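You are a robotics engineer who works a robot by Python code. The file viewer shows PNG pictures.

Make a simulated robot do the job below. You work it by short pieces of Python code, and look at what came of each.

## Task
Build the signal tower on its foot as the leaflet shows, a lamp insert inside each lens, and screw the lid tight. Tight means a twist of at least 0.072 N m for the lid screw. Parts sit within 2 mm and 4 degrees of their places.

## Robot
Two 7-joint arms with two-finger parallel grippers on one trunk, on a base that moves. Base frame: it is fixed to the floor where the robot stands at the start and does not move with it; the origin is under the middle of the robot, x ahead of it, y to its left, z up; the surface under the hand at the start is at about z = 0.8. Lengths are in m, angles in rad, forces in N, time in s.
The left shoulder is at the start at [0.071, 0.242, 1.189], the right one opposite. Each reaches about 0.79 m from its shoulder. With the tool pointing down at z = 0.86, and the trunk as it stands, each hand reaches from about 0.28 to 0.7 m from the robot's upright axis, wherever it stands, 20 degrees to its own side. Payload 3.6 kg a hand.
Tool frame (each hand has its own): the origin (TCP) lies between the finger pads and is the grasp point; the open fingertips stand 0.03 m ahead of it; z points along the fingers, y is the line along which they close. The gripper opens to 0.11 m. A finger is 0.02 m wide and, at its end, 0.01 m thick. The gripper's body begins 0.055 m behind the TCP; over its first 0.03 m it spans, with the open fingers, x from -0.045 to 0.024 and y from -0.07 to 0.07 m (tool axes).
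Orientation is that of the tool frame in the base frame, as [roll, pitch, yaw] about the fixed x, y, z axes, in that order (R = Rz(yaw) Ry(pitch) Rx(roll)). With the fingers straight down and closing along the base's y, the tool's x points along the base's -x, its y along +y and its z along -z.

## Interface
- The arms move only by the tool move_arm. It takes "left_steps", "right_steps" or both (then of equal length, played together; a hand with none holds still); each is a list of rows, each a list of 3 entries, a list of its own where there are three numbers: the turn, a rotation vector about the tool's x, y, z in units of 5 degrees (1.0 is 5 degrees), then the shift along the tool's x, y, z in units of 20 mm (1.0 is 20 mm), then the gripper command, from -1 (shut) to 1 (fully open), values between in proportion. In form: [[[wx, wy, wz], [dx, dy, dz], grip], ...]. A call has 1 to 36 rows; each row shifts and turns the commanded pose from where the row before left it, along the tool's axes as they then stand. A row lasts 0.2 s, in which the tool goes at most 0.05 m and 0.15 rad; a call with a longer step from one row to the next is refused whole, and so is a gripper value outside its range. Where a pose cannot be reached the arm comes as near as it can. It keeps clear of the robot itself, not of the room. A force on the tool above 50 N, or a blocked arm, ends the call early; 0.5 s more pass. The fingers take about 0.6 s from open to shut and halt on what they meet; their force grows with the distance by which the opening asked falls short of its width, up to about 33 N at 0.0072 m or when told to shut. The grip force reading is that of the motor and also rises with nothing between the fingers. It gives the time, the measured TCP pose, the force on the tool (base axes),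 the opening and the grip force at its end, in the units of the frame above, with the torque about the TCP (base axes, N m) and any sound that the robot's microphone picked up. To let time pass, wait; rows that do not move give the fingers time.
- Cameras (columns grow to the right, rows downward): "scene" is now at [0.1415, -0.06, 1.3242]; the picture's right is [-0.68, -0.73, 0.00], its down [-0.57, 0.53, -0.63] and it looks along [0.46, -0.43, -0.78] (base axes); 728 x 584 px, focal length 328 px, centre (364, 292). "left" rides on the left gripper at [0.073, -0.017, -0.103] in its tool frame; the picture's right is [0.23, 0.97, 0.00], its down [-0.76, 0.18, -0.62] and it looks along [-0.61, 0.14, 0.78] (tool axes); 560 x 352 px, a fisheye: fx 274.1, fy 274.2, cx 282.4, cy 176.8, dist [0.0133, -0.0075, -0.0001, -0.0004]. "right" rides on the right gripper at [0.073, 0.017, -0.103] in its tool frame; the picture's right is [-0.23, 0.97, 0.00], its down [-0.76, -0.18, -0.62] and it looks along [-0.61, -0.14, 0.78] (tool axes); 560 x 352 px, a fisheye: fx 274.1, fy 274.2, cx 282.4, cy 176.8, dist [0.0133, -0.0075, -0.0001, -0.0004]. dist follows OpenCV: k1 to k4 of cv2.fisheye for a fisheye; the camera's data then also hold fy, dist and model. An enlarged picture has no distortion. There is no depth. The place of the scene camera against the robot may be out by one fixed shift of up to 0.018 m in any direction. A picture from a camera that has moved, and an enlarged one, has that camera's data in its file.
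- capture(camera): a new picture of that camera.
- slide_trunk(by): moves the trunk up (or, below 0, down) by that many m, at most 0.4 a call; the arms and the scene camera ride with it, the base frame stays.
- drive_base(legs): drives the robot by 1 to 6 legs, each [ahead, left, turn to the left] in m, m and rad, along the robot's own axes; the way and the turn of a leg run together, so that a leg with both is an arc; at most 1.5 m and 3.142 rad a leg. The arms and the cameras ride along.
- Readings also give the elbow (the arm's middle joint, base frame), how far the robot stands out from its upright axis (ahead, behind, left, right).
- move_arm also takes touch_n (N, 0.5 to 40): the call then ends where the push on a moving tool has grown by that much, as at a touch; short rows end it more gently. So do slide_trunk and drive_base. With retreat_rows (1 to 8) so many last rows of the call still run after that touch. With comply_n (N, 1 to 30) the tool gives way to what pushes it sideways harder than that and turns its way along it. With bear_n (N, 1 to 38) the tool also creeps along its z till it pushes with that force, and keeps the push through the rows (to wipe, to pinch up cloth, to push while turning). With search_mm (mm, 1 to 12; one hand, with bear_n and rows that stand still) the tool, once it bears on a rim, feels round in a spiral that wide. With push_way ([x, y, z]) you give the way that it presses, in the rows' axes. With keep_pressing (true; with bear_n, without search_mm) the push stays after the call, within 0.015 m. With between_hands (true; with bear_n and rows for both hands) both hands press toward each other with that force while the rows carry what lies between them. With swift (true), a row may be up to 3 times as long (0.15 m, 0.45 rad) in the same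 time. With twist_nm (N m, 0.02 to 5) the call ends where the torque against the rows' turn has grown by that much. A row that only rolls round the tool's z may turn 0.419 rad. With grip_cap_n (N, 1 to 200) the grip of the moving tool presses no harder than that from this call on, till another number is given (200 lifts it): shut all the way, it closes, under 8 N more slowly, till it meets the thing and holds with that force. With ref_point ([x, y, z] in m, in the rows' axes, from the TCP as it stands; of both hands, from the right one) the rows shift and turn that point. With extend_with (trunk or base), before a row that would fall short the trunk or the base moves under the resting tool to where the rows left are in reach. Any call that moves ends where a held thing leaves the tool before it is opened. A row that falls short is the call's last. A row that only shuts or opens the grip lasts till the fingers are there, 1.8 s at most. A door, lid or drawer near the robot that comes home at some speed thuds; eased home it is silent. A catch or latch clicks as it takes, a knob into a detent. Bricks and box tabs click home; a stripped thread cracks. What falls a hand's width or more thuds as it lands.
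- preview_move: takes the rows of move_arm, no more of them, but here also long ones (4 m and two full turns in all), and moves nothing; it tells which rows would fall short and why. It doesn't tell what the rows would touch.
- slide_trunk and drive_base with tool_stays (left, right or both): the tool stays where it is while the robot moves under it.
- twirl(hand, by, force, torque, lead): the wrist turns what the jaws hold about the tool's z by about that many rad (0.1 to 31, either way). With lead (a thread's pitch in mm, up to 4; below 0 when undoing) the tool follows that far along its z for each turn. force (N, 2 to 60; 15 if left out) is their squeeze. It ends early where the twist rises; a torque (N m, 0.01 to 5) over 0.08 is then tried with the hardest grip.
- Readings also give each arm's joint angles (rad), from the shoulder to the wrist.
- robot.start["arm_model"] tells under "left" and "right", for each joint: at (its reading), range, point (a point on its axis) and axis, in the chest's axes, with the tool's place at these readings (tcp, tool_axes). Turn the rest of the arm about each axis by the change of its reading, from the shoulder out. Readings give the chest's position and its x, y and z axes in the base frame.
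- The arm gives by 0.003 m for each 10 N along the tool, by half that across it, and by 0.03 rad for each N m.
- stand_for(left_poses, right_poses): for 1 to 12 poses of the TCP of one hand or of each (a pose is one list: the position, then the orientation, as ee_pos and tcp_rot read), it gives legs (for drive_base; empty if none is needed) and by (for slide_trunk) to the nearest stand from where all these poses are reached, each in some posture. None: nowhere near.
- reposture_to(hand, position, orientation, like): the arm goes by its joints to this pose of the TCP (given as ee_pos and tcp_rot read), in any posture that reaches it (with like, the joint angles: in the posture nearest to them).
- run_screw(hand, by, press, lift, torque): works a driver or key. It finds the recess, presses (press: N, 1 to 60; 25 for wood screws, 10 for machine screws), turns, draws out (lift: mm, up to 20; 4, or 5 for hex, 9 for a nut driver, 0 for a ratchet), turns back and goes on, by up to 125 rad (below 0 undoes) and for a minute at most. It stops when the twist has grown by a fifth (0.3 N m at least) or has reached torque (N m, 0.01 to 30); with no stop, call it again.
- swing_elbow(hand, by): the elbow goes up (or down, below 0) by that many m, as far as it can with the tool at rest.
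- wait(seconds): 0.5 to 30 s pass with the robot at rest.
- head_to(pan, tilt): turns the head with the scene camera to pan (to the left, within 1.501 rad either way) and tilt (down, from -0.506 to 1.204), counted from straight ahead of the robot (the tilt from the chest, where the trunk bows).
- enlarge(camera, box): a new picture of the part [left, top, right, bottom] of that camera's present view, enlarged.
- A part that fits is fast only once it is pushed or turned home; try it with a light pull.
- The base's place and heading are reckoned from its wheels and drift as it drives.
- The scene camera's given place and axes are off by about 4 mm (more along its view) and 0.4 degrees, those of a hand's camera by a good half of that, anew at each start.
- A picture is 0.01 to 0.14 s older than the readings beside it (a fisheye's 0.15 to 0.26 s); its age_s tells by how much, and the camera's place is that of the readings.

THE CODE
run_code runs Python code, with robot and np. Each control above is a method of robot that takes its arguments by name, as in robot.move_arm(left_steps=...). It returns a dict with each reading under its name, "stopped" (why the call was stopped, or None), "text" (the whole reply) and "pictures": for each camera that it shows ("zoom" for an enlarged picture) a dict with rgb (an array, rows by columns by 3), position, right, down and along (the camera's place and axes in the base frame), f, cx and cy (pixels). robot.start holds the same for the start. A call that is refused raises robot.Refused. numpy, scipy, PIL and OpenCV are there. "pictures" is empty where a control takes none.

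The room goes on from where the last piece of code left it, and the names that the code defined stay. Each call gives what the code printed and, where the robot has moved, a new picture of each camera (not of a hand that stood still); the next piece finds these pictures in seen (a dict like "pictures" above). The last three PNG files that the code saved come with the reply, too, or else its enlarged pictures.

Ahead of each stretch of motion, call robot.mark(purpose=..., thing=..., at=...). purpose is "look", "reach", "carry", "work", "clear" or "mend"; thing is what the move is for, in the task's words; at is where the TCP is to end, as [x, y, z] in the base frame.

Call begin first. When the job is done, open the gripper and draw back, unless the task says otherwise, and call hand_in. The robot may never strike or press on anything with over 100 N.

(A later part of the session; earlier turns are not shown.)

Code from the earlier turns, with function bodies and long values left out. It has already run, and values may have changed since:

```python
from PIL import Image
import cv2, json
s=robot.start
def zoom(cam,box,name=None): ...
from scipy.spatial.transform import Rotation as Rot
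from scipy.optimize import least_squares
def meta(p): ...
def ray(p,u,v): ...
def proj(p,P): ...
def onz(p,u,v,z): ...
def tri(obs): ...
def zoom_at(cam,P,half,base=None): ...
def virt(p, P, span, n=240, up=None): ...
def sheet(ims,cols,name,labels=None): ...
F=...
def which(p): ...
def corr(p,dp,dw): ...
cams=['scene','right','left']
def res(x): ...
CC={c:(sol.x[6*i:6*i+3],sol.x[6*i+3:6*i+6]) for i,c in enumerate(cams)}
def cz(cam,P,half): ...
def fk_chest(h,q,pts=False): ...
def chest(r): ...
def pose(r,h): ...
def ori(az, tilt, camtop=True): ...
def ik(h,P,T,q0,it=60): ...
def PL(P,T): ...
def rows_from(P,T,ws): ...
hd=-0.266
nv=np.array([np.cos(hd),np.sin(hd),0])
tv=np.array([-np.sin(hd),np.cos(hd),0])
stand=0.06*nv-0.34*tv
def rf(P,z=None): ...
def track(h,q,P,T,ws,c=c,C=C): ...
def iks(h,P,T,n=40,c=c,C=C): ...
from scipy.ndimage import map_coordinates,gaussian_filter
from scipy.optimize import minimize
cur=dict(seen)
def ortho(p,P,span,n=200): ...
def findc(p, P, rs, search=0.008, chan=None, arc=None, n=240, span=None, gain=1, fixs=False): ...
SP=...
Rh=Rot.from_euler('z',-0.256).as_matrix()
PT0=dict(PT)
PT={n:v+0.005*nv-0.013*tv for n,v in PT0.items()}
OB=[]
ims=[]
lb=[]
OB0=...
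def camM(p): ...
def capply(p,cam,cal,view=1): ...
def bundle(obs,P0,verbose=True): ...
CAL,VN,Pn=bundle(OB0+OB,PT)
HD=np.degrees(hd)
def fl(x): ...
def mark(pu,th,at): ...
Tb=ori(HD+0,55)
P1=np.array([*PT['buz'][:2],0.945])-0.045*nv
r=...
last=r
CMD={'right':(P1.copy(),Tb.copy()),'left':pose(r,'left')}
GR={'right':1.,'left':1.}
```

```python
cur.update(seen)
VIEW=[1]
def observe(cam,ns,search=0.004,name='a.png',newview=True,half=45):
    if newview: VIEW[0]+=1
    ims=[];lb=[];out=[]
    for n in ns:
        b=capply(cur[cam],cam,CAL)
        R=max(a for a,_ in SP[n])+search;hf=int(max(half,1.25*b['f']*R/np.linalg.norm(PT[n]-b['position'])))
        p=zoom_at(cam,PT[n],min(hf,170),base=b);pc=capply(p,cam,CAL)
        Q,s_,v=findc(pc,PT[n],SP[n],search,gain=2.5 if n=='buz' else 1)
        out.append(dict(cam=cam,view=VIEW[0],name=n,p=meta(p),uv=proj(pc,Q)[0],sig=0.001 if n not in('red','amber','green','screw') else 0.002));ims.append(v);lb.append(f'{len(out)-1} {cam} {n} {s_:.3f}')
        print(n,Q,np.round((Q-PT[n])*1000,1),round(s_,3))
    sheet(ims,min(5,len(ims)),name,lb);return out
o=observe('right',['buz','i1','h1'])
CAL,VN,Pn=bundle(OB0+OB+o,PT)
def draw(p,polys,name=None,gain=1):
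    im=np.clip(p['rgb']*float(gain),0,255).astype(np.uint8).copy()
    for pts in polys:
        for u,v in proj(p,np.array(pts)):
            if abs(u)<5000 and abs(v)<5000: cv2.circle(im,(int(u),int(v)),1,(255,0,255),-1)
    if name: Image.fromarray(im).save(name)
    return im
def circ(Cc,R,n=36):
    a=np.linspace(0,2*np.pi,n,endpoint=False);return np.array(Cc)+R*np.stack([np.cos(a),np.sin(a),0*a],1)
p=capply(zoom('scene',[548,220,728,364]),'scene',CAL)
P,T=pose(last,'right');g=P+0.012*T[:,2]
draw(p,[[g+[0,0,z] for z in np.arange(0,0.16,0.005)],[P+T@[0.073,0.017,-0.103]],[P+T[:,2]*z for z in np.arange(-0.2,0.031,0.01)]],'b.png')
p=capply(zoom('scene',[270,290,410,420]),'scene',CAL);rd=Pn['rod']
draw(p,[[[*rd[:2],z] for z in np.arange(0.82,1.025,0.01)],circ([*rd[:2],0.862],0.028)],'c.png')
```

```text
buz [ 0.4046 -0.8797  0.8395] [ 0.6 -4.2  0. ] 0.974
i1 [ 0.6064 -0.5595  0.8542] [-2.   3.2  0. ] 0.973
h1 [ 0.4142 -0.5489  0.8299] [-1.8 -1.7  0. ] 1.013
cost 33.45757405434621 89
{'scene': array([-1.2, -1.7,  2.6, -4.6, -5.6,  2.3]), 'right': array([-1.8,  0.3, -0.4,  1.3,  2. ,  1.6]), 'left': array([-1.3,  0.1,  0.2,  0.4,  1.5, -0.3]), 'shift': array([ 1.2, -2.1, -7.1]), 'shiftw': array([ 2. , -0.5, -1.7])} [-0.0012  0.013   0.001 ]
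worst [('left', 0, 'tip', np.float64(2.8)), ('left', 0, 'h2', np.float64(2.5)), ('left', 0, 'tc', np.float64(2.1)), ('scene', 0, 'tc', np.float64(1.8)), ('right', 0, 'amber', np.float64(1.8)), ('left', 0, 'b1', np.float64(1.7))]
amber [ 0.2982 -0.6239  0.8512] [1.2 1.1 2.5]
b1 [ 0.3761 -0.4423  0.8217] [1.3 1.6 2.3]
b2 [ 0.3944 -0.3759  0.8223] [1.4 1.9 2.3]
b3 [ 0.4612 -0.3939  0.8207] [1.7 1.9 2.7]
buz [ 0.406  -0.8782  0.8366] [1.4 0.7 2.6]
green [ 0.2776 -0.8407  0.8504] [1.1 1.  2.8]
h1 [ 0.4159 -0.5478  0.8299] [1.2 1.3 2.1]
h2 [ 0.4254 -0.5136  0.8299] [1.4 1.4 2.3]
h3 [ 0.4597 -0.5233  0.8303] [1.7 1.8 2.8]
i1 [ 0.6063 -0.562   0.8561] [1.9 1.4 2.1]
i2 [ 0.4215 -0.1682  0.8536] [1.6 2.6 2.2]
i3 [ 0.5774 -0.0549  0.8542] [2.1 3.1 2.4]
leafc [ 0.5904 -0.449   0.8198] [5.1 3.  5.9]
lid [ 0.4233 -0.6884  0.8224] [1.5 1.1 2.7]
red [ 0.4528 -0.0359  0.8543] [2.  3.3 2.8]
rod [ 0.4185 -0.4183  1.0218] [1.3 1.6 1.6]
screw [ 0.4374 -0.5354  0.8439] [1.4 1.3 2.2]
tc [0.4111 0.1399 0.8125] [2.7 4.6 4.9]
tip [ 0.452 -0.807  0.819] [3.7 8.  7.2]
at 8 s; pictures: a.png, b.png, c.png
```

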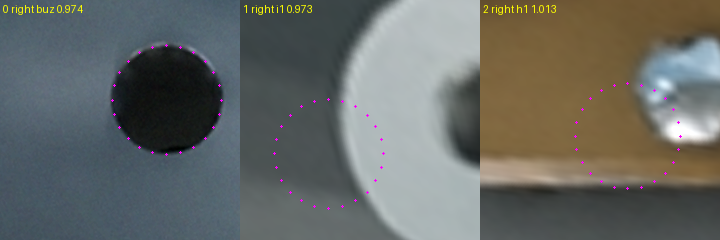

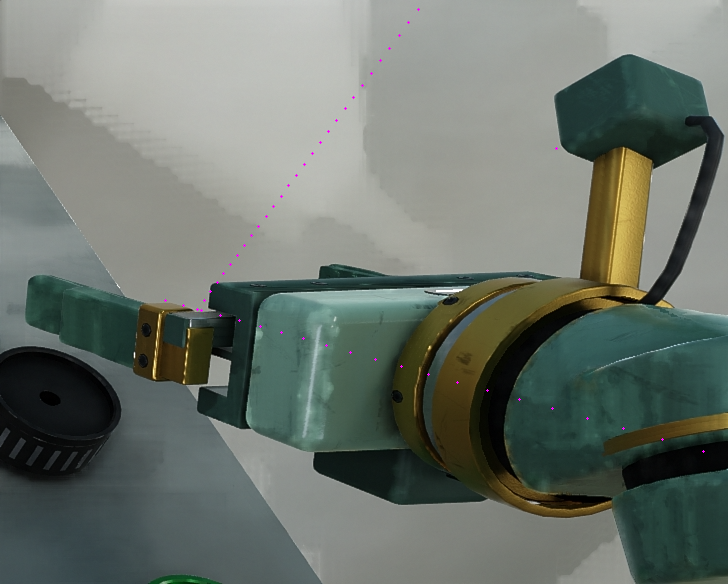

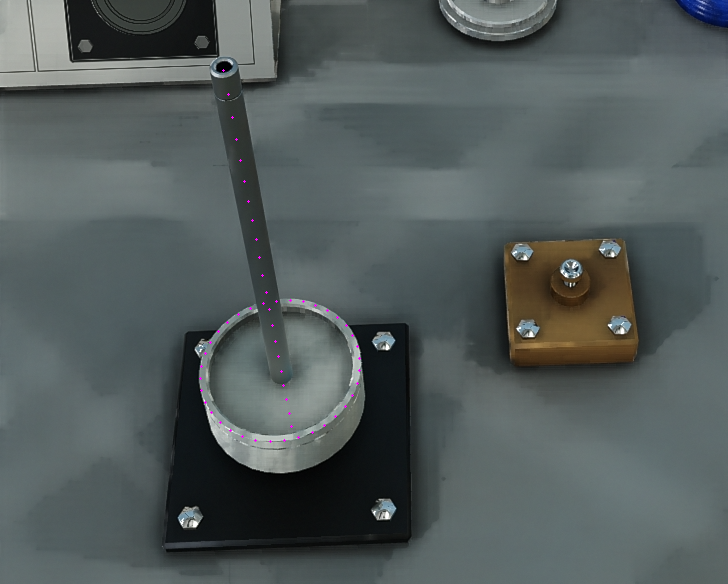

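```python
SP['cup']=[(0.025,1),(0.028,0)];PT['cup']=np.array([*PT['rod'][:2],0.8625])
o=observe('right',['buz','i1','h1','h2','b1'],0.009)
CAL,VN,Pn=bundle(OB0+OB+o,PT)
from scipy.spatial.transform import Slerp
def plan(h,wps,vmax=0.04,wmax=0.13,blend=0.05,start=None,nmin=1,ease=True):
    # wps: (P,T,grip[,blend]); returns dense waypoints of one row each, corners rounded, eased
    P,T=start or CMD[h];Ps=[np.array(P)]+[np.array(w[0],float) for w in wps];Ts=[T]+[w[1] for w in wps];Gs=[GR[h]]+[w[2] for w in wps]
    L=[max(np.linalg.norm(Ps[i+1]-Ps[i])/vmax,np.linalg.norm(Rot.from_matrix(Ts[i].T@Ts[i+1]).as_rotvec())/wmax,1e-4) for i in range(len(wps))]
    K=np.r_[0,np.cumsum(L)];sl=Slerp(K,Rot.from_matrix(np.array(Ts)));Ps=np.array(Ps)
    lin=lambda u:np.array([np.interp(u,K,Ps[:,j]) for j in range(3)])
    def pos(u):
        for i in range(1,len(wps)):
            b=wps[i-1][3] if len(wps[i-1])>3 else blend
            a0=min(.5,b/max(np.linalg.norm(Ps[i]-Ps[i-1]),1e-6))*L[i-1];a1=min(.5,b/max(np.linalg.norm(Ps[i+1]-Ps[i]),1e-6))*L[i]
            if b>0 and K[i]-a0<u<K[i]+a1:
                t=.5*(u-K[i]+a0)/a0 if u<K[i] else .5+.5*(u-K[i])/a1
                return (1-t)**2*lin(K[i]-a0)+2*t*(1-t)*Ps[i]+t*t*lin(K[i]+a1)
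        return lin(u)
    n=max(nmin,int(np.ceil(K[-1])))
    while True:
        w=np.array([min(1,(k+1)/3,(n-k)/3) for k in range(n)]) if ease else np.ones(n)
        us=np.minimum(np.cumsum(w)/w.sum()*K[-1],K[-1])
        out=[(pos(u),sl(u).as_matrix(),float(np.interp(u,K,Gs))) for u in us]
        st=np.linalg.norm(np.diff([Ps[0]]+[o_[0] for o_ in out],axis=0),axis=1).max()
        if w.max()/w.sum()*K[-1]<=1.0001 and st<=min(0.049,vmax*1.2): return out
        n+=1
def short(r,h):
    P,T=pose(r,h);e=Rot.from_matrix(T@CMD[h][1].T).as_rotvec()
    print(h,'t',r['time_s'],'stop',r['stopped'],'pos',P,'err mm',np.round((P-CMD[h][0])*1000,1),'mrad',np.round(e*1000,0),'F',r[h+'_wrist_force'],'Tq',r[h+'_wrist_torque'],'w',r[h+'_grip_width'],'gf',r[h+'_grip_force'],'q',r[h+'_joint angles'])
    ex=[l for l in r['text'].split('\n') if l.split(':')[0] not in s]
    if ex: print('   ',ex)
def play(dense,**kw):
    global last
    hs=list(dense);n=max(len(dense[h]) for h in hs)
    for h in hs: dense[h]=dense[h]+[dense[h][-1]]*(n-len(dense[h]))
    for i in range(0,n,36):
        r=robot.move_arm(**{h+'_steps':rows_from(*CMD[h],dense[h][i:i+36]) for h in hs},**kw);last=r
        cur.update(r['pictures'])
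        for h in hs:
            e=dense[h][i:i+36][-1];CMD[h]=(np.array(e[0]),e[1]);GR[h]=e[2];short(r,h)
            if r['stopped'] or 'bear_n' in kw or 'comply_n' in kw: CMD[h]=pose(r,h)
        if r['stopped']: break
    return r
def go(h,wps,vmax=0.04,wmax=0.13,blend=0.05,hold=0,ease=True,**kw):
    d=plan(h,wps,vmax,wmax,blend,ease=ease);return play({h:d+[d[-1]]*hold},**kw)
def prev(**hw): print(robot.preview_move(**{h+'_steps':rows_from(*CMD[h],[w[:3] for w in ws]) for h,ws in hw.items()})['text'])
def gw(w): return float(np.clip(2*w/0.11-1,-1,1))
def grip(h,g,n=1,**kw): return play({h:[(CMD[h][0],CMD[h][1],g)]*n},**kw)
Tb=ori(HD+20,50);Tr=ori(HD+40,50)
G=np.array([*Pn['buz'][:2],0.836])-0.012*Tb[:,2]
prev(right=[(G+[0,0,0.04],Tb,1),(G,Tb,1),(G+[0,0,0.1],Tb,1),([*rd[:2],1.07],Tr,1),([*rd[:2],0.885],Tr,1)])
Tl=ori(HD,0,False)
for az in (0,-30,30):
  prev(left=[([*Pn['i2'][:2],1.1],ori(HD+az,0,False),1),([*Pn['i2'][:2],0.86],ori(HD+az,0,False),1),([*rd[:2],1.08],ori(HD+az,0,False),1),([*rd[:2],0.97],ori(HD+az,0,False),1),([*Pn['i3'][:2],0.86],ori(HD+az,0,False),1),([*Pn['red'][:2],0.86],ori(HD+az,0,False),1)])
```

```text
buz [ 0.405  -0.8783  0.8395] [ 0.9 -2.8  0. ] 0.969
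i1 [ 0.6062 -0.5729  0.8542] [ -2.2 -10.3   0. ] 0.915
h1 [ 0.4171 -0.5533  0.8299] [ 1.2 -6.1  0. ] 0.957
h2 [ 0.4267 -0.5195  0.8299] [ 1.3 -6.5  0. ] 0.984
b1 [ 0.3785 -0.4501  0.8214] [ 2.2 -8.5  0. ] 1.037
cost 23.390113677996432 91
{'scene': array([-1.3, -1.2,  2.2, -3.5, -3. ,  2.2]), 'right': array([-1. ,  0.2, -0.3,  0.7, -1. , -0.2]), 'left': array([ 0.3,  1.2,  0.3, -0.6, -0.4,  0.6]), 'shift': array([ 1.5,  0.2, -7.1]), 'shiftw': array([ 1.7,  0.2, -1.6])} [-0.0023  0.0095  0.0018]
worst [('left', 0, 'h2', np.float64(3.0)), ('left', 0, 'tip', np.float64(2.2)), ('left', 0, 'h1', np.float64(2.1)), ('left', 0, 'tc', np.float64(2.0)), ('right', 0, 'amber', np.float64(1.8)), ('scene', 0, 'tc', np.float64(1.8))]
amber [ 0.2995 -0.6238  0.8483] [1.1 1.  2.4]
b1 [ 0.3786 -0.4411  0.8172] [1.2 1.5 2.1]
b2 [ 0.3972 -0.3741  0.8175] [1.3 1.8 2.3]
b3 [ 0.4647 -0.3924  0.8159] [1.6 1.9 2.7]
buz [ 0.4061 -0.8783  0.8364] [1.4 0.6 2.5]
green [ 0.2781 -0.8414  0.8491] [1.1 1.  2.7]
h1 [ 0.4182 -0.5474  0.8263] [1.2 1.2 2. ]
h2 [ 0.4279 -0.513   0.8263] [1.3 1.3 2.1]
h3 [ 0.4629 -0.5231  0.8259] [1.7 1.8 2.8]
i1 [ 0.6136 -0.5637  0.8491] [1.9 1.3 2. ]
i2 [ 0.4252 -0.1642  0.8485] [1.5 2.5 2.1]
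i3 [ 0.5832 -0.0499  0.8487] [2.  3.  2.3]
leafc [ 0.5949 -0.4483  0.8153] [5.1 3.  6. ]
lid [ 0.4255 -0.6895  0.8188] [1.4 1.1 2.6]
red [ 0.4572 -0.0304  0.8488] [2.  3.2 2.8]
rod [ 0.4214 -0.4165  1.019 ] [1.3 1.5 1.6]
screw [ 0.4399 -0.535   0.8404] [1.3 1.3 2.2]
tc [0.4156 0.1478 0.8053] [2.7 4.5 4.9]
tip [ 0.4547 -0.81    0.8149] [3.7 8.1 7.3]
every row is in reach
left hand would fall short: row 5, 6 (row 5: joint 3, 7 at its end (1 is at the shoulder); short by 0.048 m and 0.017 rad; another posture of the arm reaches the last pose; with extend_with the robot looks for a place from which the rows are in reach)
left hand would fall short: row 1, 2, 5, 6 (row 1: joint 7 at its end (1 is at the shoulder); short by 0.09 m and 0.122 rad; another posture of the arm reaches the last pose; with extend_with the robot looks for a place from which the rows are in reach)
every row is in reach
at 8 s; pictures: scene, a.png
```

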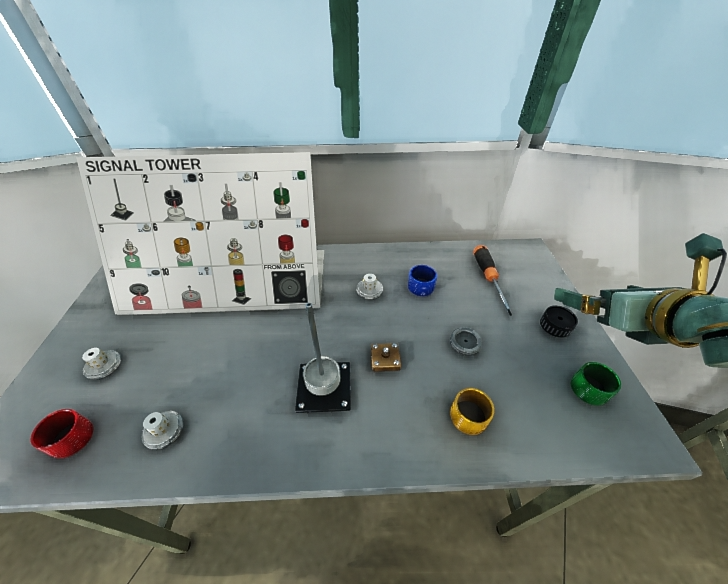

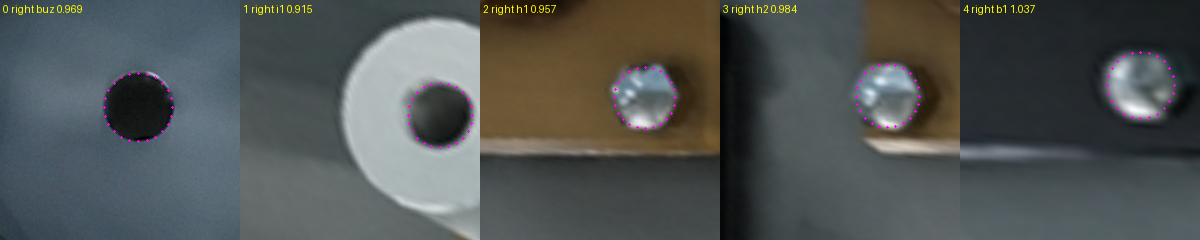

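```python
OB+=o;PT.update(Pn)
Tl=ori(HD+35,0,False)
G=np.array([*PT['buz'][:2],0.834])-0.012*Tb[:,2]
mark('reach','black buzzer ring',G)
r=play({'right':plan('right',[(G+[0,0,0.03],Tb,gw(0.085))],vmax=0.025),
        'left':plan('left',[([0.41,-0.22,1.2],ori(HD+25,0,False),gw(0.08),0.12),([*PT['i2'][:2],0.95],Tl,gw(0.06))],vmax=0.045)})
o=observe('right',['buz'],0.006,'a.png')+observe('left',['i2','i3','red'],0.006,'b.png')
CAL,VN,Pn=bundle(OB0+OB+o,PT)
```

```text
right t 11.7 stop None pos [ 0.3958 -0.8794  0.8724] err mm [-1.2 -0.4  0.7] mrad [1. 3. 2.] F [0.4, -0.5, -0.5] Tq [0.02, 0.04, -0.01] w 0.0837 gf 0.0 q [1.04, 1.288, -1.368, 1.693, 1.154, -0.335, -2.756]
    ["left joints allow a turn about the tool's z of: [1.047, -5.585]", "right joints allow a turn about the tool's z of: [6.109, -2.269]"]
left t 11.7 stop None pos [ 0.4256 -0.164   0.9502] err mm [0.4 0.2 0.2] mrad [-2.  1. -2.] F [-0.7, 0.3, 0.1] Tq [0.01, 0.04, 0.0] w 0.0597 gf 0.1 q [2.004, 1.157, -2.073, 2.187, -2.072, 1.56, -1.988]
    ["left joints allow a turn about the tool's z of: [1.047, -5.585]", "right joints allow a turn about the tool's z of: [6.109, -2.269]"]
buz [ 0.4071 -0.8793  0.8364] [ 1.  -1.1  0. ] 0.997
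i2 [ 0.4326 -0.16    0.8485] [7.4 4.2 0. ] 1.0
i3 [ 0.5906 -0.0457  0.8487] [7.4 4.2 0. ] 1.0
red [ 0.4646 -0.0262  0.8488] [7.4 4.2 0. ] 1.0
cost 38.208954431769264 95
{'scene': array([-0.5, -1.9,  3.2, -2.3, -3.9,  7.2]), 'right': array([-1.4, -0.5, -0.4,  1.4,  1. ,  3.4]), 'left': array([ 2.5,  0.6, -0.7, -4.6, -0.1,  3.6]), 'shift': array([-0.2,  4.8, -6.6]), 'shiftw': array([ 1.7,  0.1, -1.6])} [-0.0058  0.0056  0.0029]
worst [('left', 0, 'h2', np.float64(3.1)), ('left', 0, 'tip', np.float64(2.4)), ('left', 0, 'h1', np.float64(2.3)), ('left', 0, 'i1', np.float64(2.1)), ('left', 0, 'tc', np.float64(2.1)), ('scene', 0, 'tc', np.float64(1.9))]
amber [ 0.302  -0.6211  0.8438] [1.  0.8 1.9]
b1 [ 0.3822 -0.4368  0.814 ] [0.9 1.  1.5]
b2 [ 0.4013 -0.3693  0.8145] [1.1 1.1 1.7]
b3 [ 0.4692 -0.3881  0.8129] [1.4 1.2 2.2]
buz [ 0.4093 -0.8789  0.8307] [0.9 0.5 1.8]
green [ 0.2799 -0.8411  0.8435] [1.  1.  2.2]
h1 [ 0.4218 -0.5441  0.8229] [0.9 0.8 1.5]
h2 [ 0.4317 -0.5094  0.823 ] [0.9 0.9 1.5]
h3 [ 0.4668 -0.5196  0.8227] [1.4 1.4 2.4]
i1 [ 0.6192 -0.5614  0.8461] [1.3 0.9 1.5]
i2 [ 0.4301 -0.158   0.8468] [1.2 1.4 1.7]
i3 [ 0.5887 -0.0439  0.8488] [1.6 1.7 1.7]
leafc [ 0.5996 -0.4446  0.8129] [5.  2.7 5.8]
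lid [ 0.4291 -0.6877  0.8142] [1.1 1.  2. ]
red [ 0.4623 -0.0238  0.8484] [1.6 2.1 2.2]
rod [ 0.4247 -0.4127  1.0177] [1.  1.  1.3]
screw [ 0.4438 -0.5318  0.8369] [1.  0.8 1.6]
tc [0.4213 0.1552 0.8048] [2.5 3.5 4.7]
tip [ 0.4574 -0.8078  0.8112] [3.6 8.2 7.2]
at 12 s; pictures: scene, right, left, a.png, b.png
```

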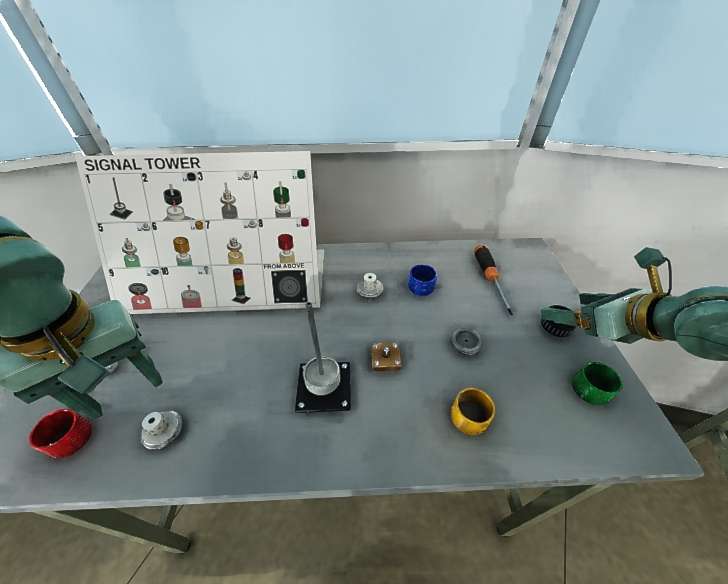

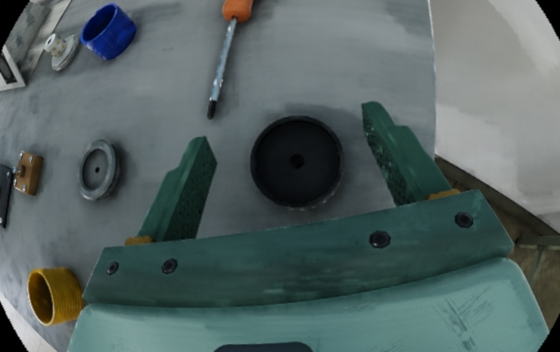

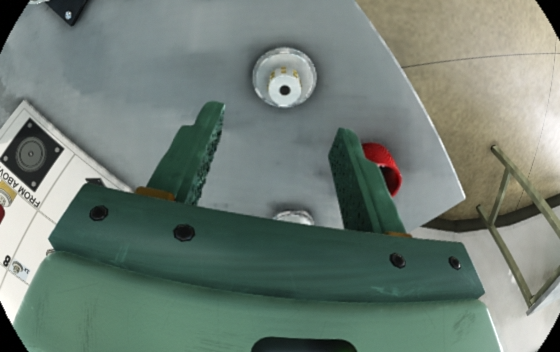

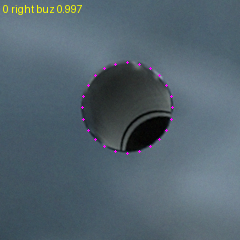

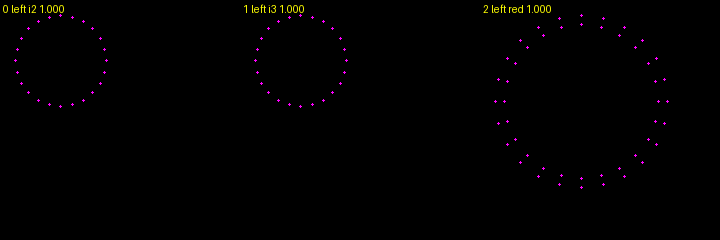

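```python
print(list(last['pictures']))
def cap(cam):
    cur[cam]=robot.capture(camera=cam)['pictures'][cam];return cur[cam]
_obs=observe
def observe(cam,ns,search=0.004,name='a.png',newview=True,half=45):
    cap(cam);return _obs(cam,ns,search,name,newview,half)
CAL,VN,Pn=bundle(OB0+OB,PT,False)
o=observe('right',['buz','lid','i1'],0.006,'a.png')+observe('left',['i2'],0.006,'b.png')
CAL,VN,Pn=bundle(OB0+OB+o,PT)
def track0(h,ws,r=None):
    r=r or last;c,C=chest(r);q=np.array(r[h+'_joint angles']);P,T=CMD[h]
    for w_ in ws:
        p,t=np.array(w_[0]),w_[1];w=Rot.from_matrix(T.T@t).as_rotvec();n=int(max(np.linalg.norm(w)/0.03,np.linalg.norm(p-P)/0.01))+1
        for k in range(1,n+1):
            for _ in range(3):
                pp,tt,ps,ax=fk_chest(h,q,True)
                e=np.r_[C.T@(P+(p-P)*k/n-c)-pp,Rot.from_matrix(C.T@T@Rot.from_rotvec(w*k/n).as_matrix()@tt.T).as_rotvec()]
                J=np.vstack([np.cross(ax,pp-ps).T,ax.T]);q=q+J.T@np.linalg.solve(J@J.T+1e-5*np.eye(6),e)
        print(p,np.round(q,2),c+C@ps[3]);P,T=p,t
track0('right',[(G,Tb),(G+[0,0,0.1],Tb),([*rd[:2],1.07],Tr),([*rd[:2],0.885],Tr)])
```

```text
[]
buz [ 0.4072 -0.8793  0.8364] [ 1.  -1.1  0. ] 0.996
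lid [ 0.4262 -0.6933  0.8188] [ 0.7 -3.8  0. ] 0.947
i1 [ 0.6127 -0.5673  0.8491] [-0.9 -3.6  0. ] 0.94
i2 [ 0.4263 -0.1627  0.8485] [1.2 1.4 0. ] 0.955
cost 24.747935664630667 95
{'scene': array([-1.2, -1.5,  2.5, -3.5, -3.8,  2.8]), 'right': array([-1.3,  0.1,  0.1,  1.4,  0. ,  0. ]), 'left': array([ 1.1,  1.4,  0.4, -1.3,  0.5,  0.8]), 'shift': array([ 0.7,  1.6, -7.1]), 'shiftw': array([ 1.8,  0.2, -1.7])} [-0.003   0.0078  0.0018]
worst [('left', 0, 'h2', np.float64(3.1)), ('left', 0, 'tip', np.float64(2.3)), ('left', 0, 'h1', np.float64(2.2)), ('left', 0, 'tc', np.float64(2.0)), ('scene', 0, 'tc', np.float64(1.8)), ('left', 0, 'i1', np.float64(1.8))]
amber [ 0.3005 -0.623   0.8458] [1.  0.8 1.9]
b1 [ 0.3799 -0.4394  0.8149] [0.8 0.9 1.5]
b2 [ 0.3986 -0.3721  0.8153] [1.  1.  1.8]
b3 [ 0.4663 -0.3905  0.8136] [1.3 1.2 2.3]
buz [ 0.4078 -0.8787  0.8335] [0.9 0.5 1.6]
green [ 0.2791 -0.8417  0.8464] [0.9 0.9 2.1]
h1 [ 0.4197 -0.5462  0.824 ] [0.8 0.7 1.5]
h2 [ 0.4293 -0.5116  0.824 ] [0.9 0.8 1.5]
h3 [ 0.4645 -0.5217  0.8235] [1.3 1.4 2.4]
i1 [ 0.6161 -0.5626  0.8469] [1.2 0.8 1.5]
i2 [ 0.4266 -0.1614  0.8467] [1.1 1.4 1.9]
i3 [ 0.585  -0.0467  0.8473] [1.5 1.8 2.1]
leafc [ 0.597  -0.4466  0.8131] [5.  2.6 5.8]
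lid [ 0.4273 -0.6894  0.8154] [0.8 0.6 1.5]
red [ 0.4586 -0.0271  0.8473] [1.6 2.1 2.6]
rod [ 0.4228 -0.4149  1.0177] [1.  0.9 1.3]
screw [ 0.4415 -0.5337  0.8381] [1.  0.8 1.6]
tc [0.4168 0.1517 0.8037] [2.4 3.6 4.8]
tip [ 0.4564 -0.8099  0.8122] [3.6 8.1 7.1]
[ 0.397  -0.879   0.8417] [ 0.99  1.24 -1.38  1.62  1.09 -0.26 -2.77] [-0.0006 -0.9034  1.1047]
[ 0.397  -0.879   0.9417] [ 1.17  1.37 -1.34  1.81  1.34 -0.5  -2.79] [-0.0247 -0.9125  1.1462]
[ 0.4185 -0.4183  1.07  ] [ 1.5   0.36 -1.34  2.17  1.21 -1.64 -1.58] [ 0.242  -0.7579  1.127 ]
[ 0.4185 -0.4183  0.885 ] [ 1.13  0.38 -1.57  1.98  0.59 -1.27 -1.7 ] [ 0.1944 -0.7535  1.0197]
at 12 s; pictures: a.png, b.png
```

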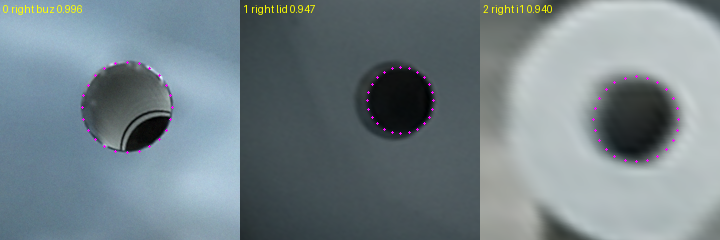

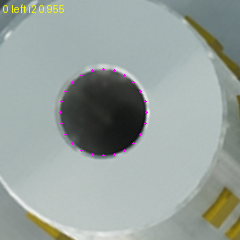

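```python
OB+=o;PT.update(Pn)
G=np.array([*PT['buz'][:2],0.831])-0.012*Tb[:,2]
mark('reach','black buzzer ring',G)
r=go('right',[(G,Tb,gw(0.075))],vmax=0.012)
r=grip('right',-1,grip_cap_n=25)
o=observe('right',['buz'],0.004,'a.png')
```

```text
right t 13.3 stop None pos [ 0.3988 -0.8796  0.8378] err mm [ 0.2 -0.1 -0.9] mrad [ 1.  4. -1.] F [0.4, 0.9, -0.1] Tq [-0.03, 0.0, -0.03] w 0.0741 gf 0.0 q [0.991, 1.229, -1.384, 1.606, 1.1, -0.258, -2.772]
    ["right joints allow a turn about the tool's z of: [6.283, -2.618]"]
right t 14.3 stop None pos [ 0.3984 -0.8799  0.8398] err mm [-0.2 -0.4  1.1] mrad [3. 4. 0.] F [-0.5, 0.1, 2.1] Tq [0.02, -0.03, -0.02] w 0.0571 gf 23.0 q [0.993, 1.23, -1.386, 1.609, 1.103, -0.26, -2.772]
    ['left_mean force: [-0.06, -0.2, -0.13]', 'right_mean force: [0.02, 0.06, 0.7]', "right joints allow a turn about the tool's z of: [6.283, -2.618]"]
buz [ 0.4084 -0.8797  0.8335] [ 0.6 -1.   0. ] 1.022
at 14 s; pictures: scene, right, a.png
```

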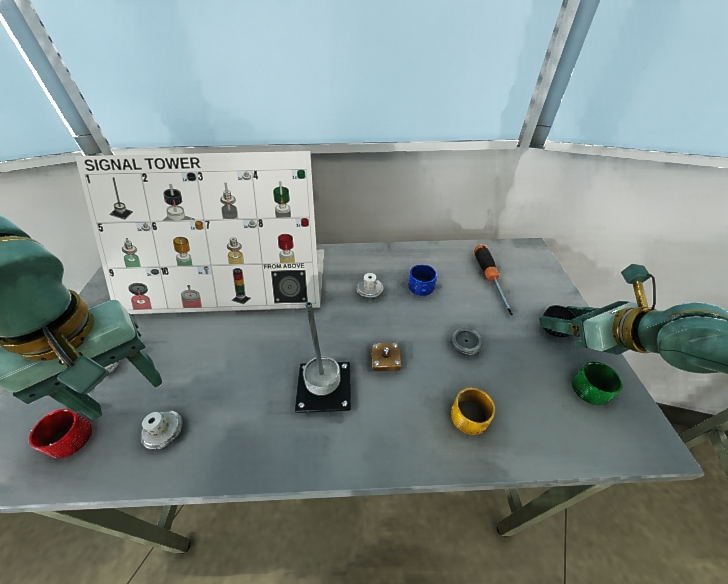

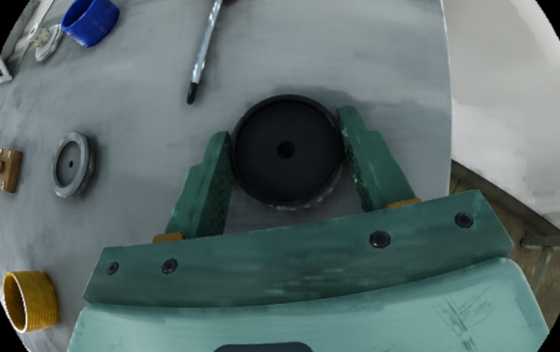

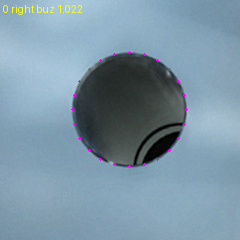

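```python
def inhand(h,Q,r=None):
    P,T=pose(r or last,h);return T.T@(np.array(Q)-P)
def obsQ(o_,z):
    return onz(capply(o_['p'],o_['cam'],CAL),*o_['uv'],z)
hb=inhand('right',obsQ(o[0],PT['buz'][2]+0.001));print(hb)
def fdir(az): a=np.radians(az);return np.array([np.cos(a),np.sin(a),0])
UP=np.array([0,0,1.])
rd=PT['rod']
tgt=rd+UP*(0.027+0.012)-0.04*fdir(HD+40)-Tr@hb
mark('carry','black buzzer ring',np.array([*rd[:2],0.882])-Tr@hb)
r=go('right',[(G+UP*0.12,Tb,-1,0.08),(tgt-0.06*fdir(HD+75),Tr,-1,0.05),(tgt,Tr,-1)])
PT['hb']=CMD['right'][0]+Tr@hb;SP['hb']=SP['buz']
o=observe('right',['rod','hb'],0.005,'a.png')+observe('scene',['rod','hb','i1','h1','b2','lid'],0.005,'b.png')
CAL,VN,Pn=bundle(OB0+OB+o,PT)
```

```text
[0.0022 0.0008 0.0108]
right t 18.2 stop None pos [ 0.3772 -0.4349  1.0618] err mm [-0.1  0.1 -0.1] mrad [-1.  1.  2.] F [0.0, -0.4, -0.5] Tq [0.0, 0.02, -0.03] w 0.057 gf 22.7 q [1.497, 0.438, -1.388, 2.339, 1.204, -1.689, -1.468]
    ["right joints allow a turn about the tool's z of: [5.061, -3.142]"]
rod [ 0.4278 -0.4122  1.0177] [5.1 2.7 0. ] 1.02
hb [ 0.3867 -0.4314  1.0567] [0.2 0.2 0. ] 1.022
rod [ 0.4258 -0.4194  1.0177] [ 3.1 -4.6  0. ] 0.968
hb [ 0.3815 -0.431   1.0567] [-4.9  0.6  0. ] 1.007
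i1 [ 0.6124 -0.565   0.8469] [-3.7 -2.4  0. ] 0.997
h1 [ 0.4194 -0.5464  0.824 ] [-0.2 -0.2  0. ] 1.01
b2 [ 0.3982 -0.3722  0.8153] [-0.4 -0.1  0. ] 1.032
lid [ 0.424  -0.686   0.8154] [-3.4  3.3  0. ] 0.928
cost 87.04318618838985 103
{'scene': array([-1.4, -1. ,  2. , -0.9, -3.9,  4.8]), 'right': array([-1.4,  1.1,  0.3,  3.1,  0.3,  2.8]), 'left': array([1.4, 4.5, 0.7, 1. , 0.1, 3.6]), 'shift': array([ 0.7,  2.4, -7. ]), 'shiftw': array([ 1.5,  0.7, -1.6])} [-0.0042  0.006   0.0033]
worst [('scene', 10, 'rod', np.float64(4.0)), ('left', 0, 'h2', np.float64(3.0)), ('scene', 10, 'lid', np.float64(3.0)), ('scene', 10, 'i1', np.float64(2.5)), ('left', 0, 'tip', np.float64(2.4)), ('left', 0, 'h1', np.float64(2.1))]
amber [ 0.3013 -0.6221  0.8451] [0.9 0.7 1.9]
b1 [ 0.3815 -0.438   0.8144] [0.8 0.7 1.5]
b2 [ 0.4004 -0.3706  0.8148] [0.9 0.8 1.8]
b3 [ 0.4683 -0.3893  0.8133] [1.3 1.  2.3]
buz [ 0.4078 -0.8785  0.8328] [0.9 0.5 1.6]
green [ 0.2792 -0.8413  0.8455] [1.  0.9 2.1]
h1 [ 0.421  -0.5453  0.8236] [0.8 0.6 1.5]
h2 [ 0.4308 -0.5106  0.8236] [0.8 0.7 1.5]
h3 [ 0.4659 -0.5207  0.8234] [1.3 1.3 2.4]
hb [ 0.3859 -0.4311  1.0517] [0.9 0.8 1.9]
i1 [ 0.6174 -0.5625  0.8468] [1.1 0.7 1.5]
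i2 [ 0.429  -0.1593  0.8467] [1.  1.2 1.9]
i3 [ 0.5882 -0.0448  0.8477] [1.5 1.6 2.1]
leafc [ 0.5989 -0.4459  0.813 ] [5.  2.6 5.8]
lid [ 0.4281 -0.6885  0.8146] [0.8 0.6 1.4]
red [ 0.4617 -0.0247  0.8474] [1.5 1.9 2.6]
rod [ 0.4251 -0.4139  1.018 ] [0.9 0.7 1.3]
screw [ 0.443  -0.5329  0.8376] [0.9 0.6 1.6]
tc [0.4205 0.1546 0.8038] [2.3 3.4 4.8]
tip [ 0.4563 -0.8081  0.8128] [3.6 8.1 7.1]
at 18 s; pictures: scene, right, a.png, b.png
```

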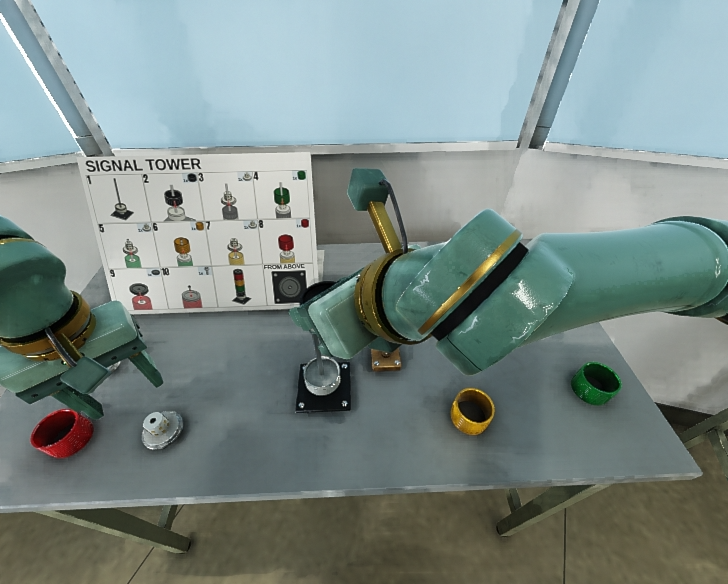

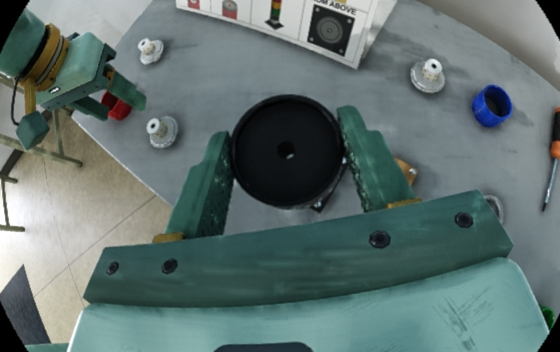

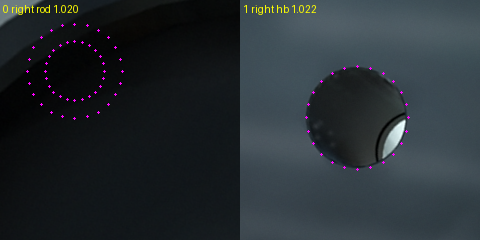

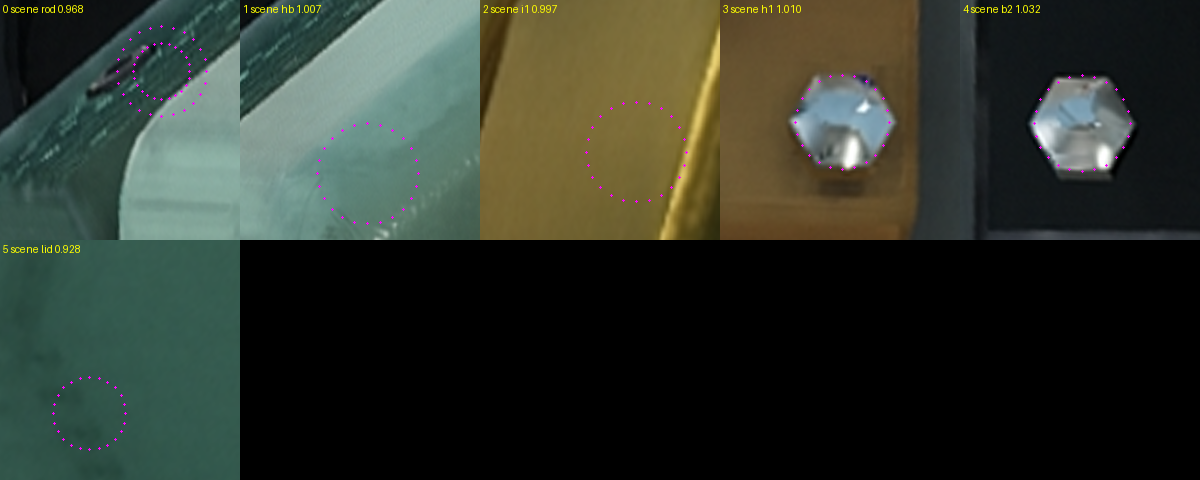

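```python
CAL,VN,Pn=bundle(OB0+OB,PT,False)
o=observe('right',['i1','i2','i3'],0.005,'a.png')
CAL,VN,Pn=bundle(OB0+OB+o,PT)
print(VN[('right',VIEW[0])])
```

```text
i1 [ 0.6163 -0.5589  0.8469] [0.2 3.7 0. ] 0.963
i2 [ 0.4286 -0.1595  0.8467] [2.  1.9 0. ] 0.967
i3 [ 0.5868 -0.0448  0.8473] [1.7 1.9 0. ] 0.973
cost 30.911470942745634 98
{'scene': array([-1.4, -1.7,  2.7, -4.1, -3.4,  2.8]), 'right': array([-1.5,  0.2, -0.3,  1.5,  1.3,  0.1]), 'left': array([ 2.4,  2.9,  0.6, -0.3,  0.2,  1.2]), 'shift': array([ 0.2,  3. , -6.6]), 'shiftw': array([ 2. ,  0.4, -1.6])} [-0.0033  0.0061  0.0025]
worst [('left', 0, 'h2', np.float64(3.1)), ('left', 0, 'tip', np.float64(2.3)), ('left', 0, 'h1', np.float64(2.3)), ('left', 0, 'tc', np.float64(2.1)), ('left', 0, 'i1', np.float64(1.9)), ('right', 0, 'amber', np.float64(1.8))]
amber [ 0.3009 -0.6221  0.8446] [0.9 0.7 1.8]
b1 [ 0.3805 -0.4378  0.8139] [0.8 0.7 1.5]
b2 [ 0.3994 -0.3703  0.814 ] [0.9 0.8 1.8]
b3 [ 0.4674 -0.3888  0.8124] [1.2 1.  2.3]
buz [ 0.4084 -0.8787  0.8323] [0.8 0.5 1.5]
green [ 0.2794 -0.8415  0.8452] [0.9 0.9 2. ]
h1 [ 0.4203 -0.5449  0.8231] [0.8 0.6 1.4]
h2 [ 0.4301 -0.5102  0.8231] [0.8 0.6 1.5]
h3 [ 0.4654 -0.5205  0.8224] [1.3 1.3 2.4]
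i1 [ 0.6174 -0.5612  0.8459] [1.  0.7 1.4]
i2 [ 0.4279 -0.1589  0.8452] [0.9 1.2 1.8]
i3 [ 0.587  -0.0438  0.8458] [1.3 1.6 1.9]
leafc [ 0.5984 -0.4451  0.8119] [5.  2.6 5.8]
lid [ 0.4279 -0.6884  0.8144] [0.8 0.6 1.4]
red [ 0.46   -0.0241  0.846 ] [1.5 2.  2.5]
rod [ 0.4238 -0.4133  1.0172] [0.9 0.8 1.3]
screw [ 0.4423 -0.5325  0.8371] [0.9 0.6 1.6]
tc [0.418  0.1552 0.8029] [2.3 3.5 4.8]
tip [ 0.4568 -0.8088  0.8116] [3.6 8.1 7.1]
[-0.0005 -0.0005  0.0003 -0.0007  0.0003  0.0003]
at 18 s; pictures: a.png
```

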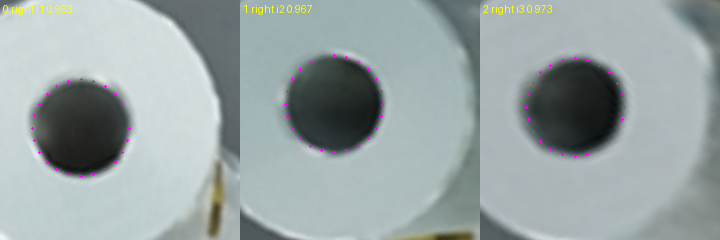

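```python
OB+=o;PT.update(Pn)
PT['hb']=CMD['right'][0]+Tr@hb
o=observe('right',['hb'],0.003,'a.png')
hb=inhand('right',obsQ(o[0],PT['hb'][2]-0.0012));print(hb)
rd=PT['rod'].copy()+[0.0003,0.0003,0]
A=rd+UP*(0.027+0.007)-Tr@hb
r=go('right',[(A+UP*0.005,Tr,-1,0.01),(A,Tr,-1)],vmax=0.02)
r=go('right',[(A-UP*0.02,Tr,-1)],vmax=0.003,ease=False,touch_n=3)
```

```text
hb [ 0.3866 -0.4314  1.0567] [0.2 0.2 0. ] 1.022
[0.0019 0.0007 0.012 ]
right t 19.5 stop None pos [ 0.415  -0.4177  1.0586] err mm [ 0.7 -1.   1.1] mrad [1. 0. 4.] F [0.1, -0.4, -1.5] Tq [-0.02, 0.0, 0.0] w 0.057 gf 22.7 q [1.489, 0.36, -1.391, 2.178, 1.162, -1.611, -1.564]
    ["right joints allow a turn about the tool's z of: [4.538, -3.142]"]
right t 20.9 stop stopped in row 5 (right hand): the force on the tool changed by as much as was asked; the commanded pose now lies on the row's line, as far along as the tool got pos [ 0.4142 -0.4176  1.0505] err mm [-0.1 -0.9 13. ] mrad [1. 0. 4.] F [0.5, -0.1, 0.8] Tq [-0.06, -0.02, -0.03] w 0.057 gf 22.5 q [1.473, 0.365, -1.4, 2.18, 1.14, -1.602, -1.567]
    ["right joints allow a turn about the tool's z of: [4.363, -2.967]", "stopped in row 5 (right hand): the force on the tool changed by as much as was asked; the commanded pose now lies on the row's line, as far along as the tool got"]
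at 21 s; pictures: scene, right, a.png
```

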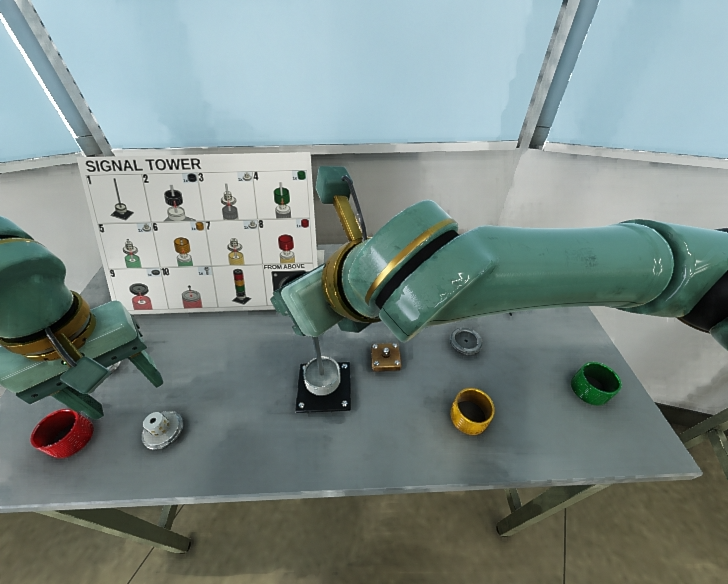

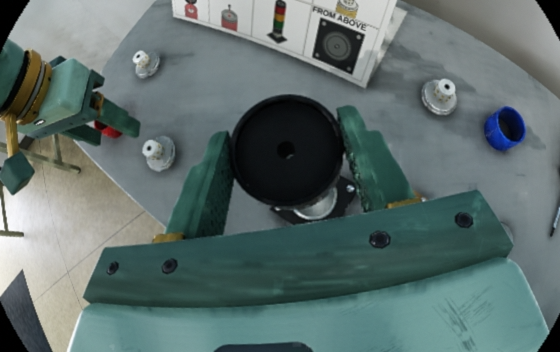

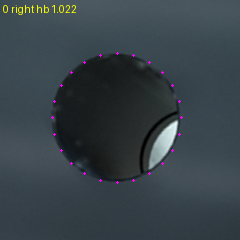

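```python
def look(cam,P,span,n=480,up=None):
    b=capply(cap(cam),cam,CAL);hf=int(max(30,0.62*b['f']*span/np.linalg.norm(np.array(P)-b['position'])*(1.0 if cam!='scene' else 1/((np.array(P)-b['position'])@b['along']/np.linalg.norm(np.array(P)-b['position']))**2)*1.2))
    p=capply(zoom_at(cam,P,min(hf,175),base=b),cam,CAL);return virt(p,P,span,n,up)
P,T=pose(last,'right');H=P+T@hb
v=look('right',H-UP*0.005,0.02,600,up=fdir(HD+40))
a=draw(v,[circ(H,0.0047),circ(H-UP*0.027,0.0047)],gain=1.5)
b=draw(v,[circ(PT['rod'],0.004),circ(PT['rod'],0.0024)],gain=1.5)
sheet([a,b],2,'a.png');print(H)
```

```text
[ 0.4239 -0.4138  1.0442]
at 21 s; pictures: a.png
```

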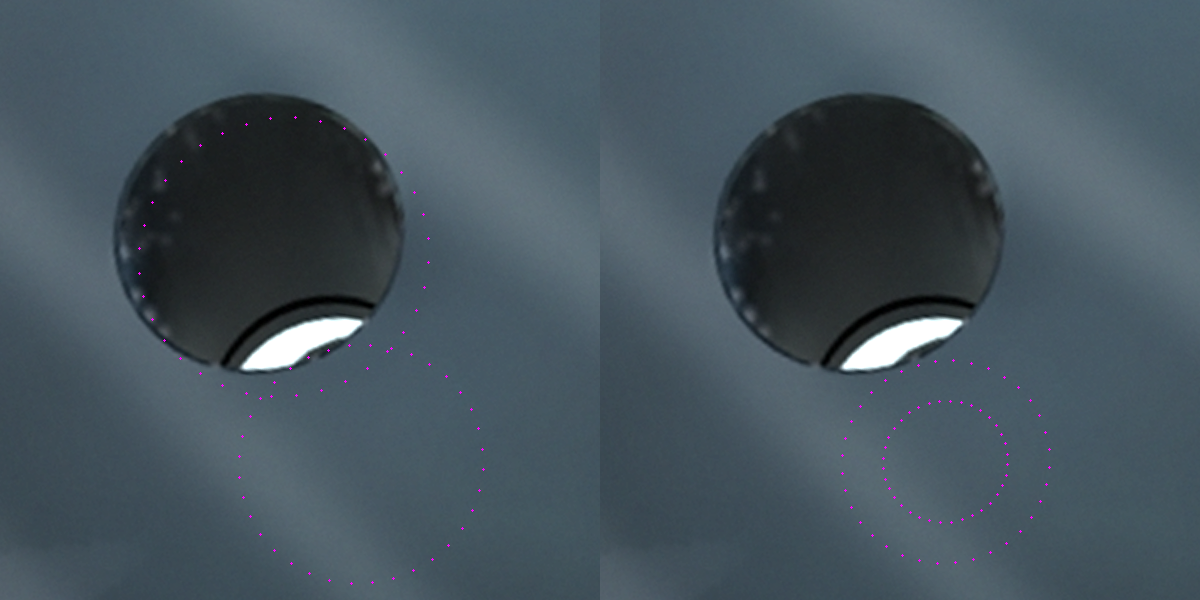

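```python
rc=robot.capture(camera='right');P,T=pose(rc,'right');pc=rc['pictures']['right'];print(P,T.T@(pc['position']-P),T.T@camM(pc))
def down_t(h): return fl(CMD[h][1].T@(-UP))
r=grip('right',-1,n=3,bear_n=5,search_mm=3,push_way=down_t('right'))
print(r['text'])
```

```text
Traceback (most recent call last):
  File "code24", line 2, in <module>
    rc=robot.capture(camera='right');P,T=pose(rc,'right');pc=rc['pictures']['right'];print(P,T.T@(pc['position']-P),T.T@camM(pc))
                                         ~~~~^^^^^^^^^^^^
  File "code8", line 13, in pose
    def pose(r,h): return np.array(r[h+'_ee_pos']),Rot.from_euler('xyz',r[h+'_tcp_rot']).as_matrix()
                                   ~^^^^^^^^^^^^^
KeyError: 'right_ee_pos'
at 21 s; pictures: none, as the robot has not moved
```

```python
P,T=pose(last,'right');pc=cap('right');print(P,T.T@(pc['position']-P),T.T@camM(pc))
def down_t(h): return fl(CMD[h][1].T@(-UP))
r=grip('right',-1,n=3,bear_n=5,search_mm=3,push_way=down_t('right'))
P,T=pose(last,'right');pc=cap('right');print(P,T.T@(pc['position']-P),T.T@camM(pc))
```

```text
[ 0.4142 -0.4176  1.0505] [ 0.0752  0.0163 -0.1024] [[-0.2275 -0.7611 -0.6074]
 [ 0.9738 -0.1782 -0.1413]
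 [-0.0007 -0.6235  0.7818]]
right t 33.2 stop None pos [ 0.4147 -0.4173  0.9792] err mm [  0.5   0.3 -71.3] mrad [-1. -1.  0.] F [0.6, -3.4, -0.2] Tq [-0.03, -0.01, -0.04] w 0.057 gf 22.9 q [1.325, 0.38, -1.501, 2.135, 0.892, -1.485, -1.609]
    ['left_mean force: [0.01, -0.02, -0.01]', 'right_mean force: [0.45, -2.14, 0.02]', "right joints allow a turn about the tool's z of: [3.316, -2.793]"]
[ 0.4147 -0.4173  0.9792] [ 0.0753  0.0166 -0.1031] [[-0.2279 -0.7613 -0.6071]
 [ 0.9737 -0.1797 -0.1403]
 [-0.0024 -0.623   0.7822]]
at 33 s; pictures: scene, right
```

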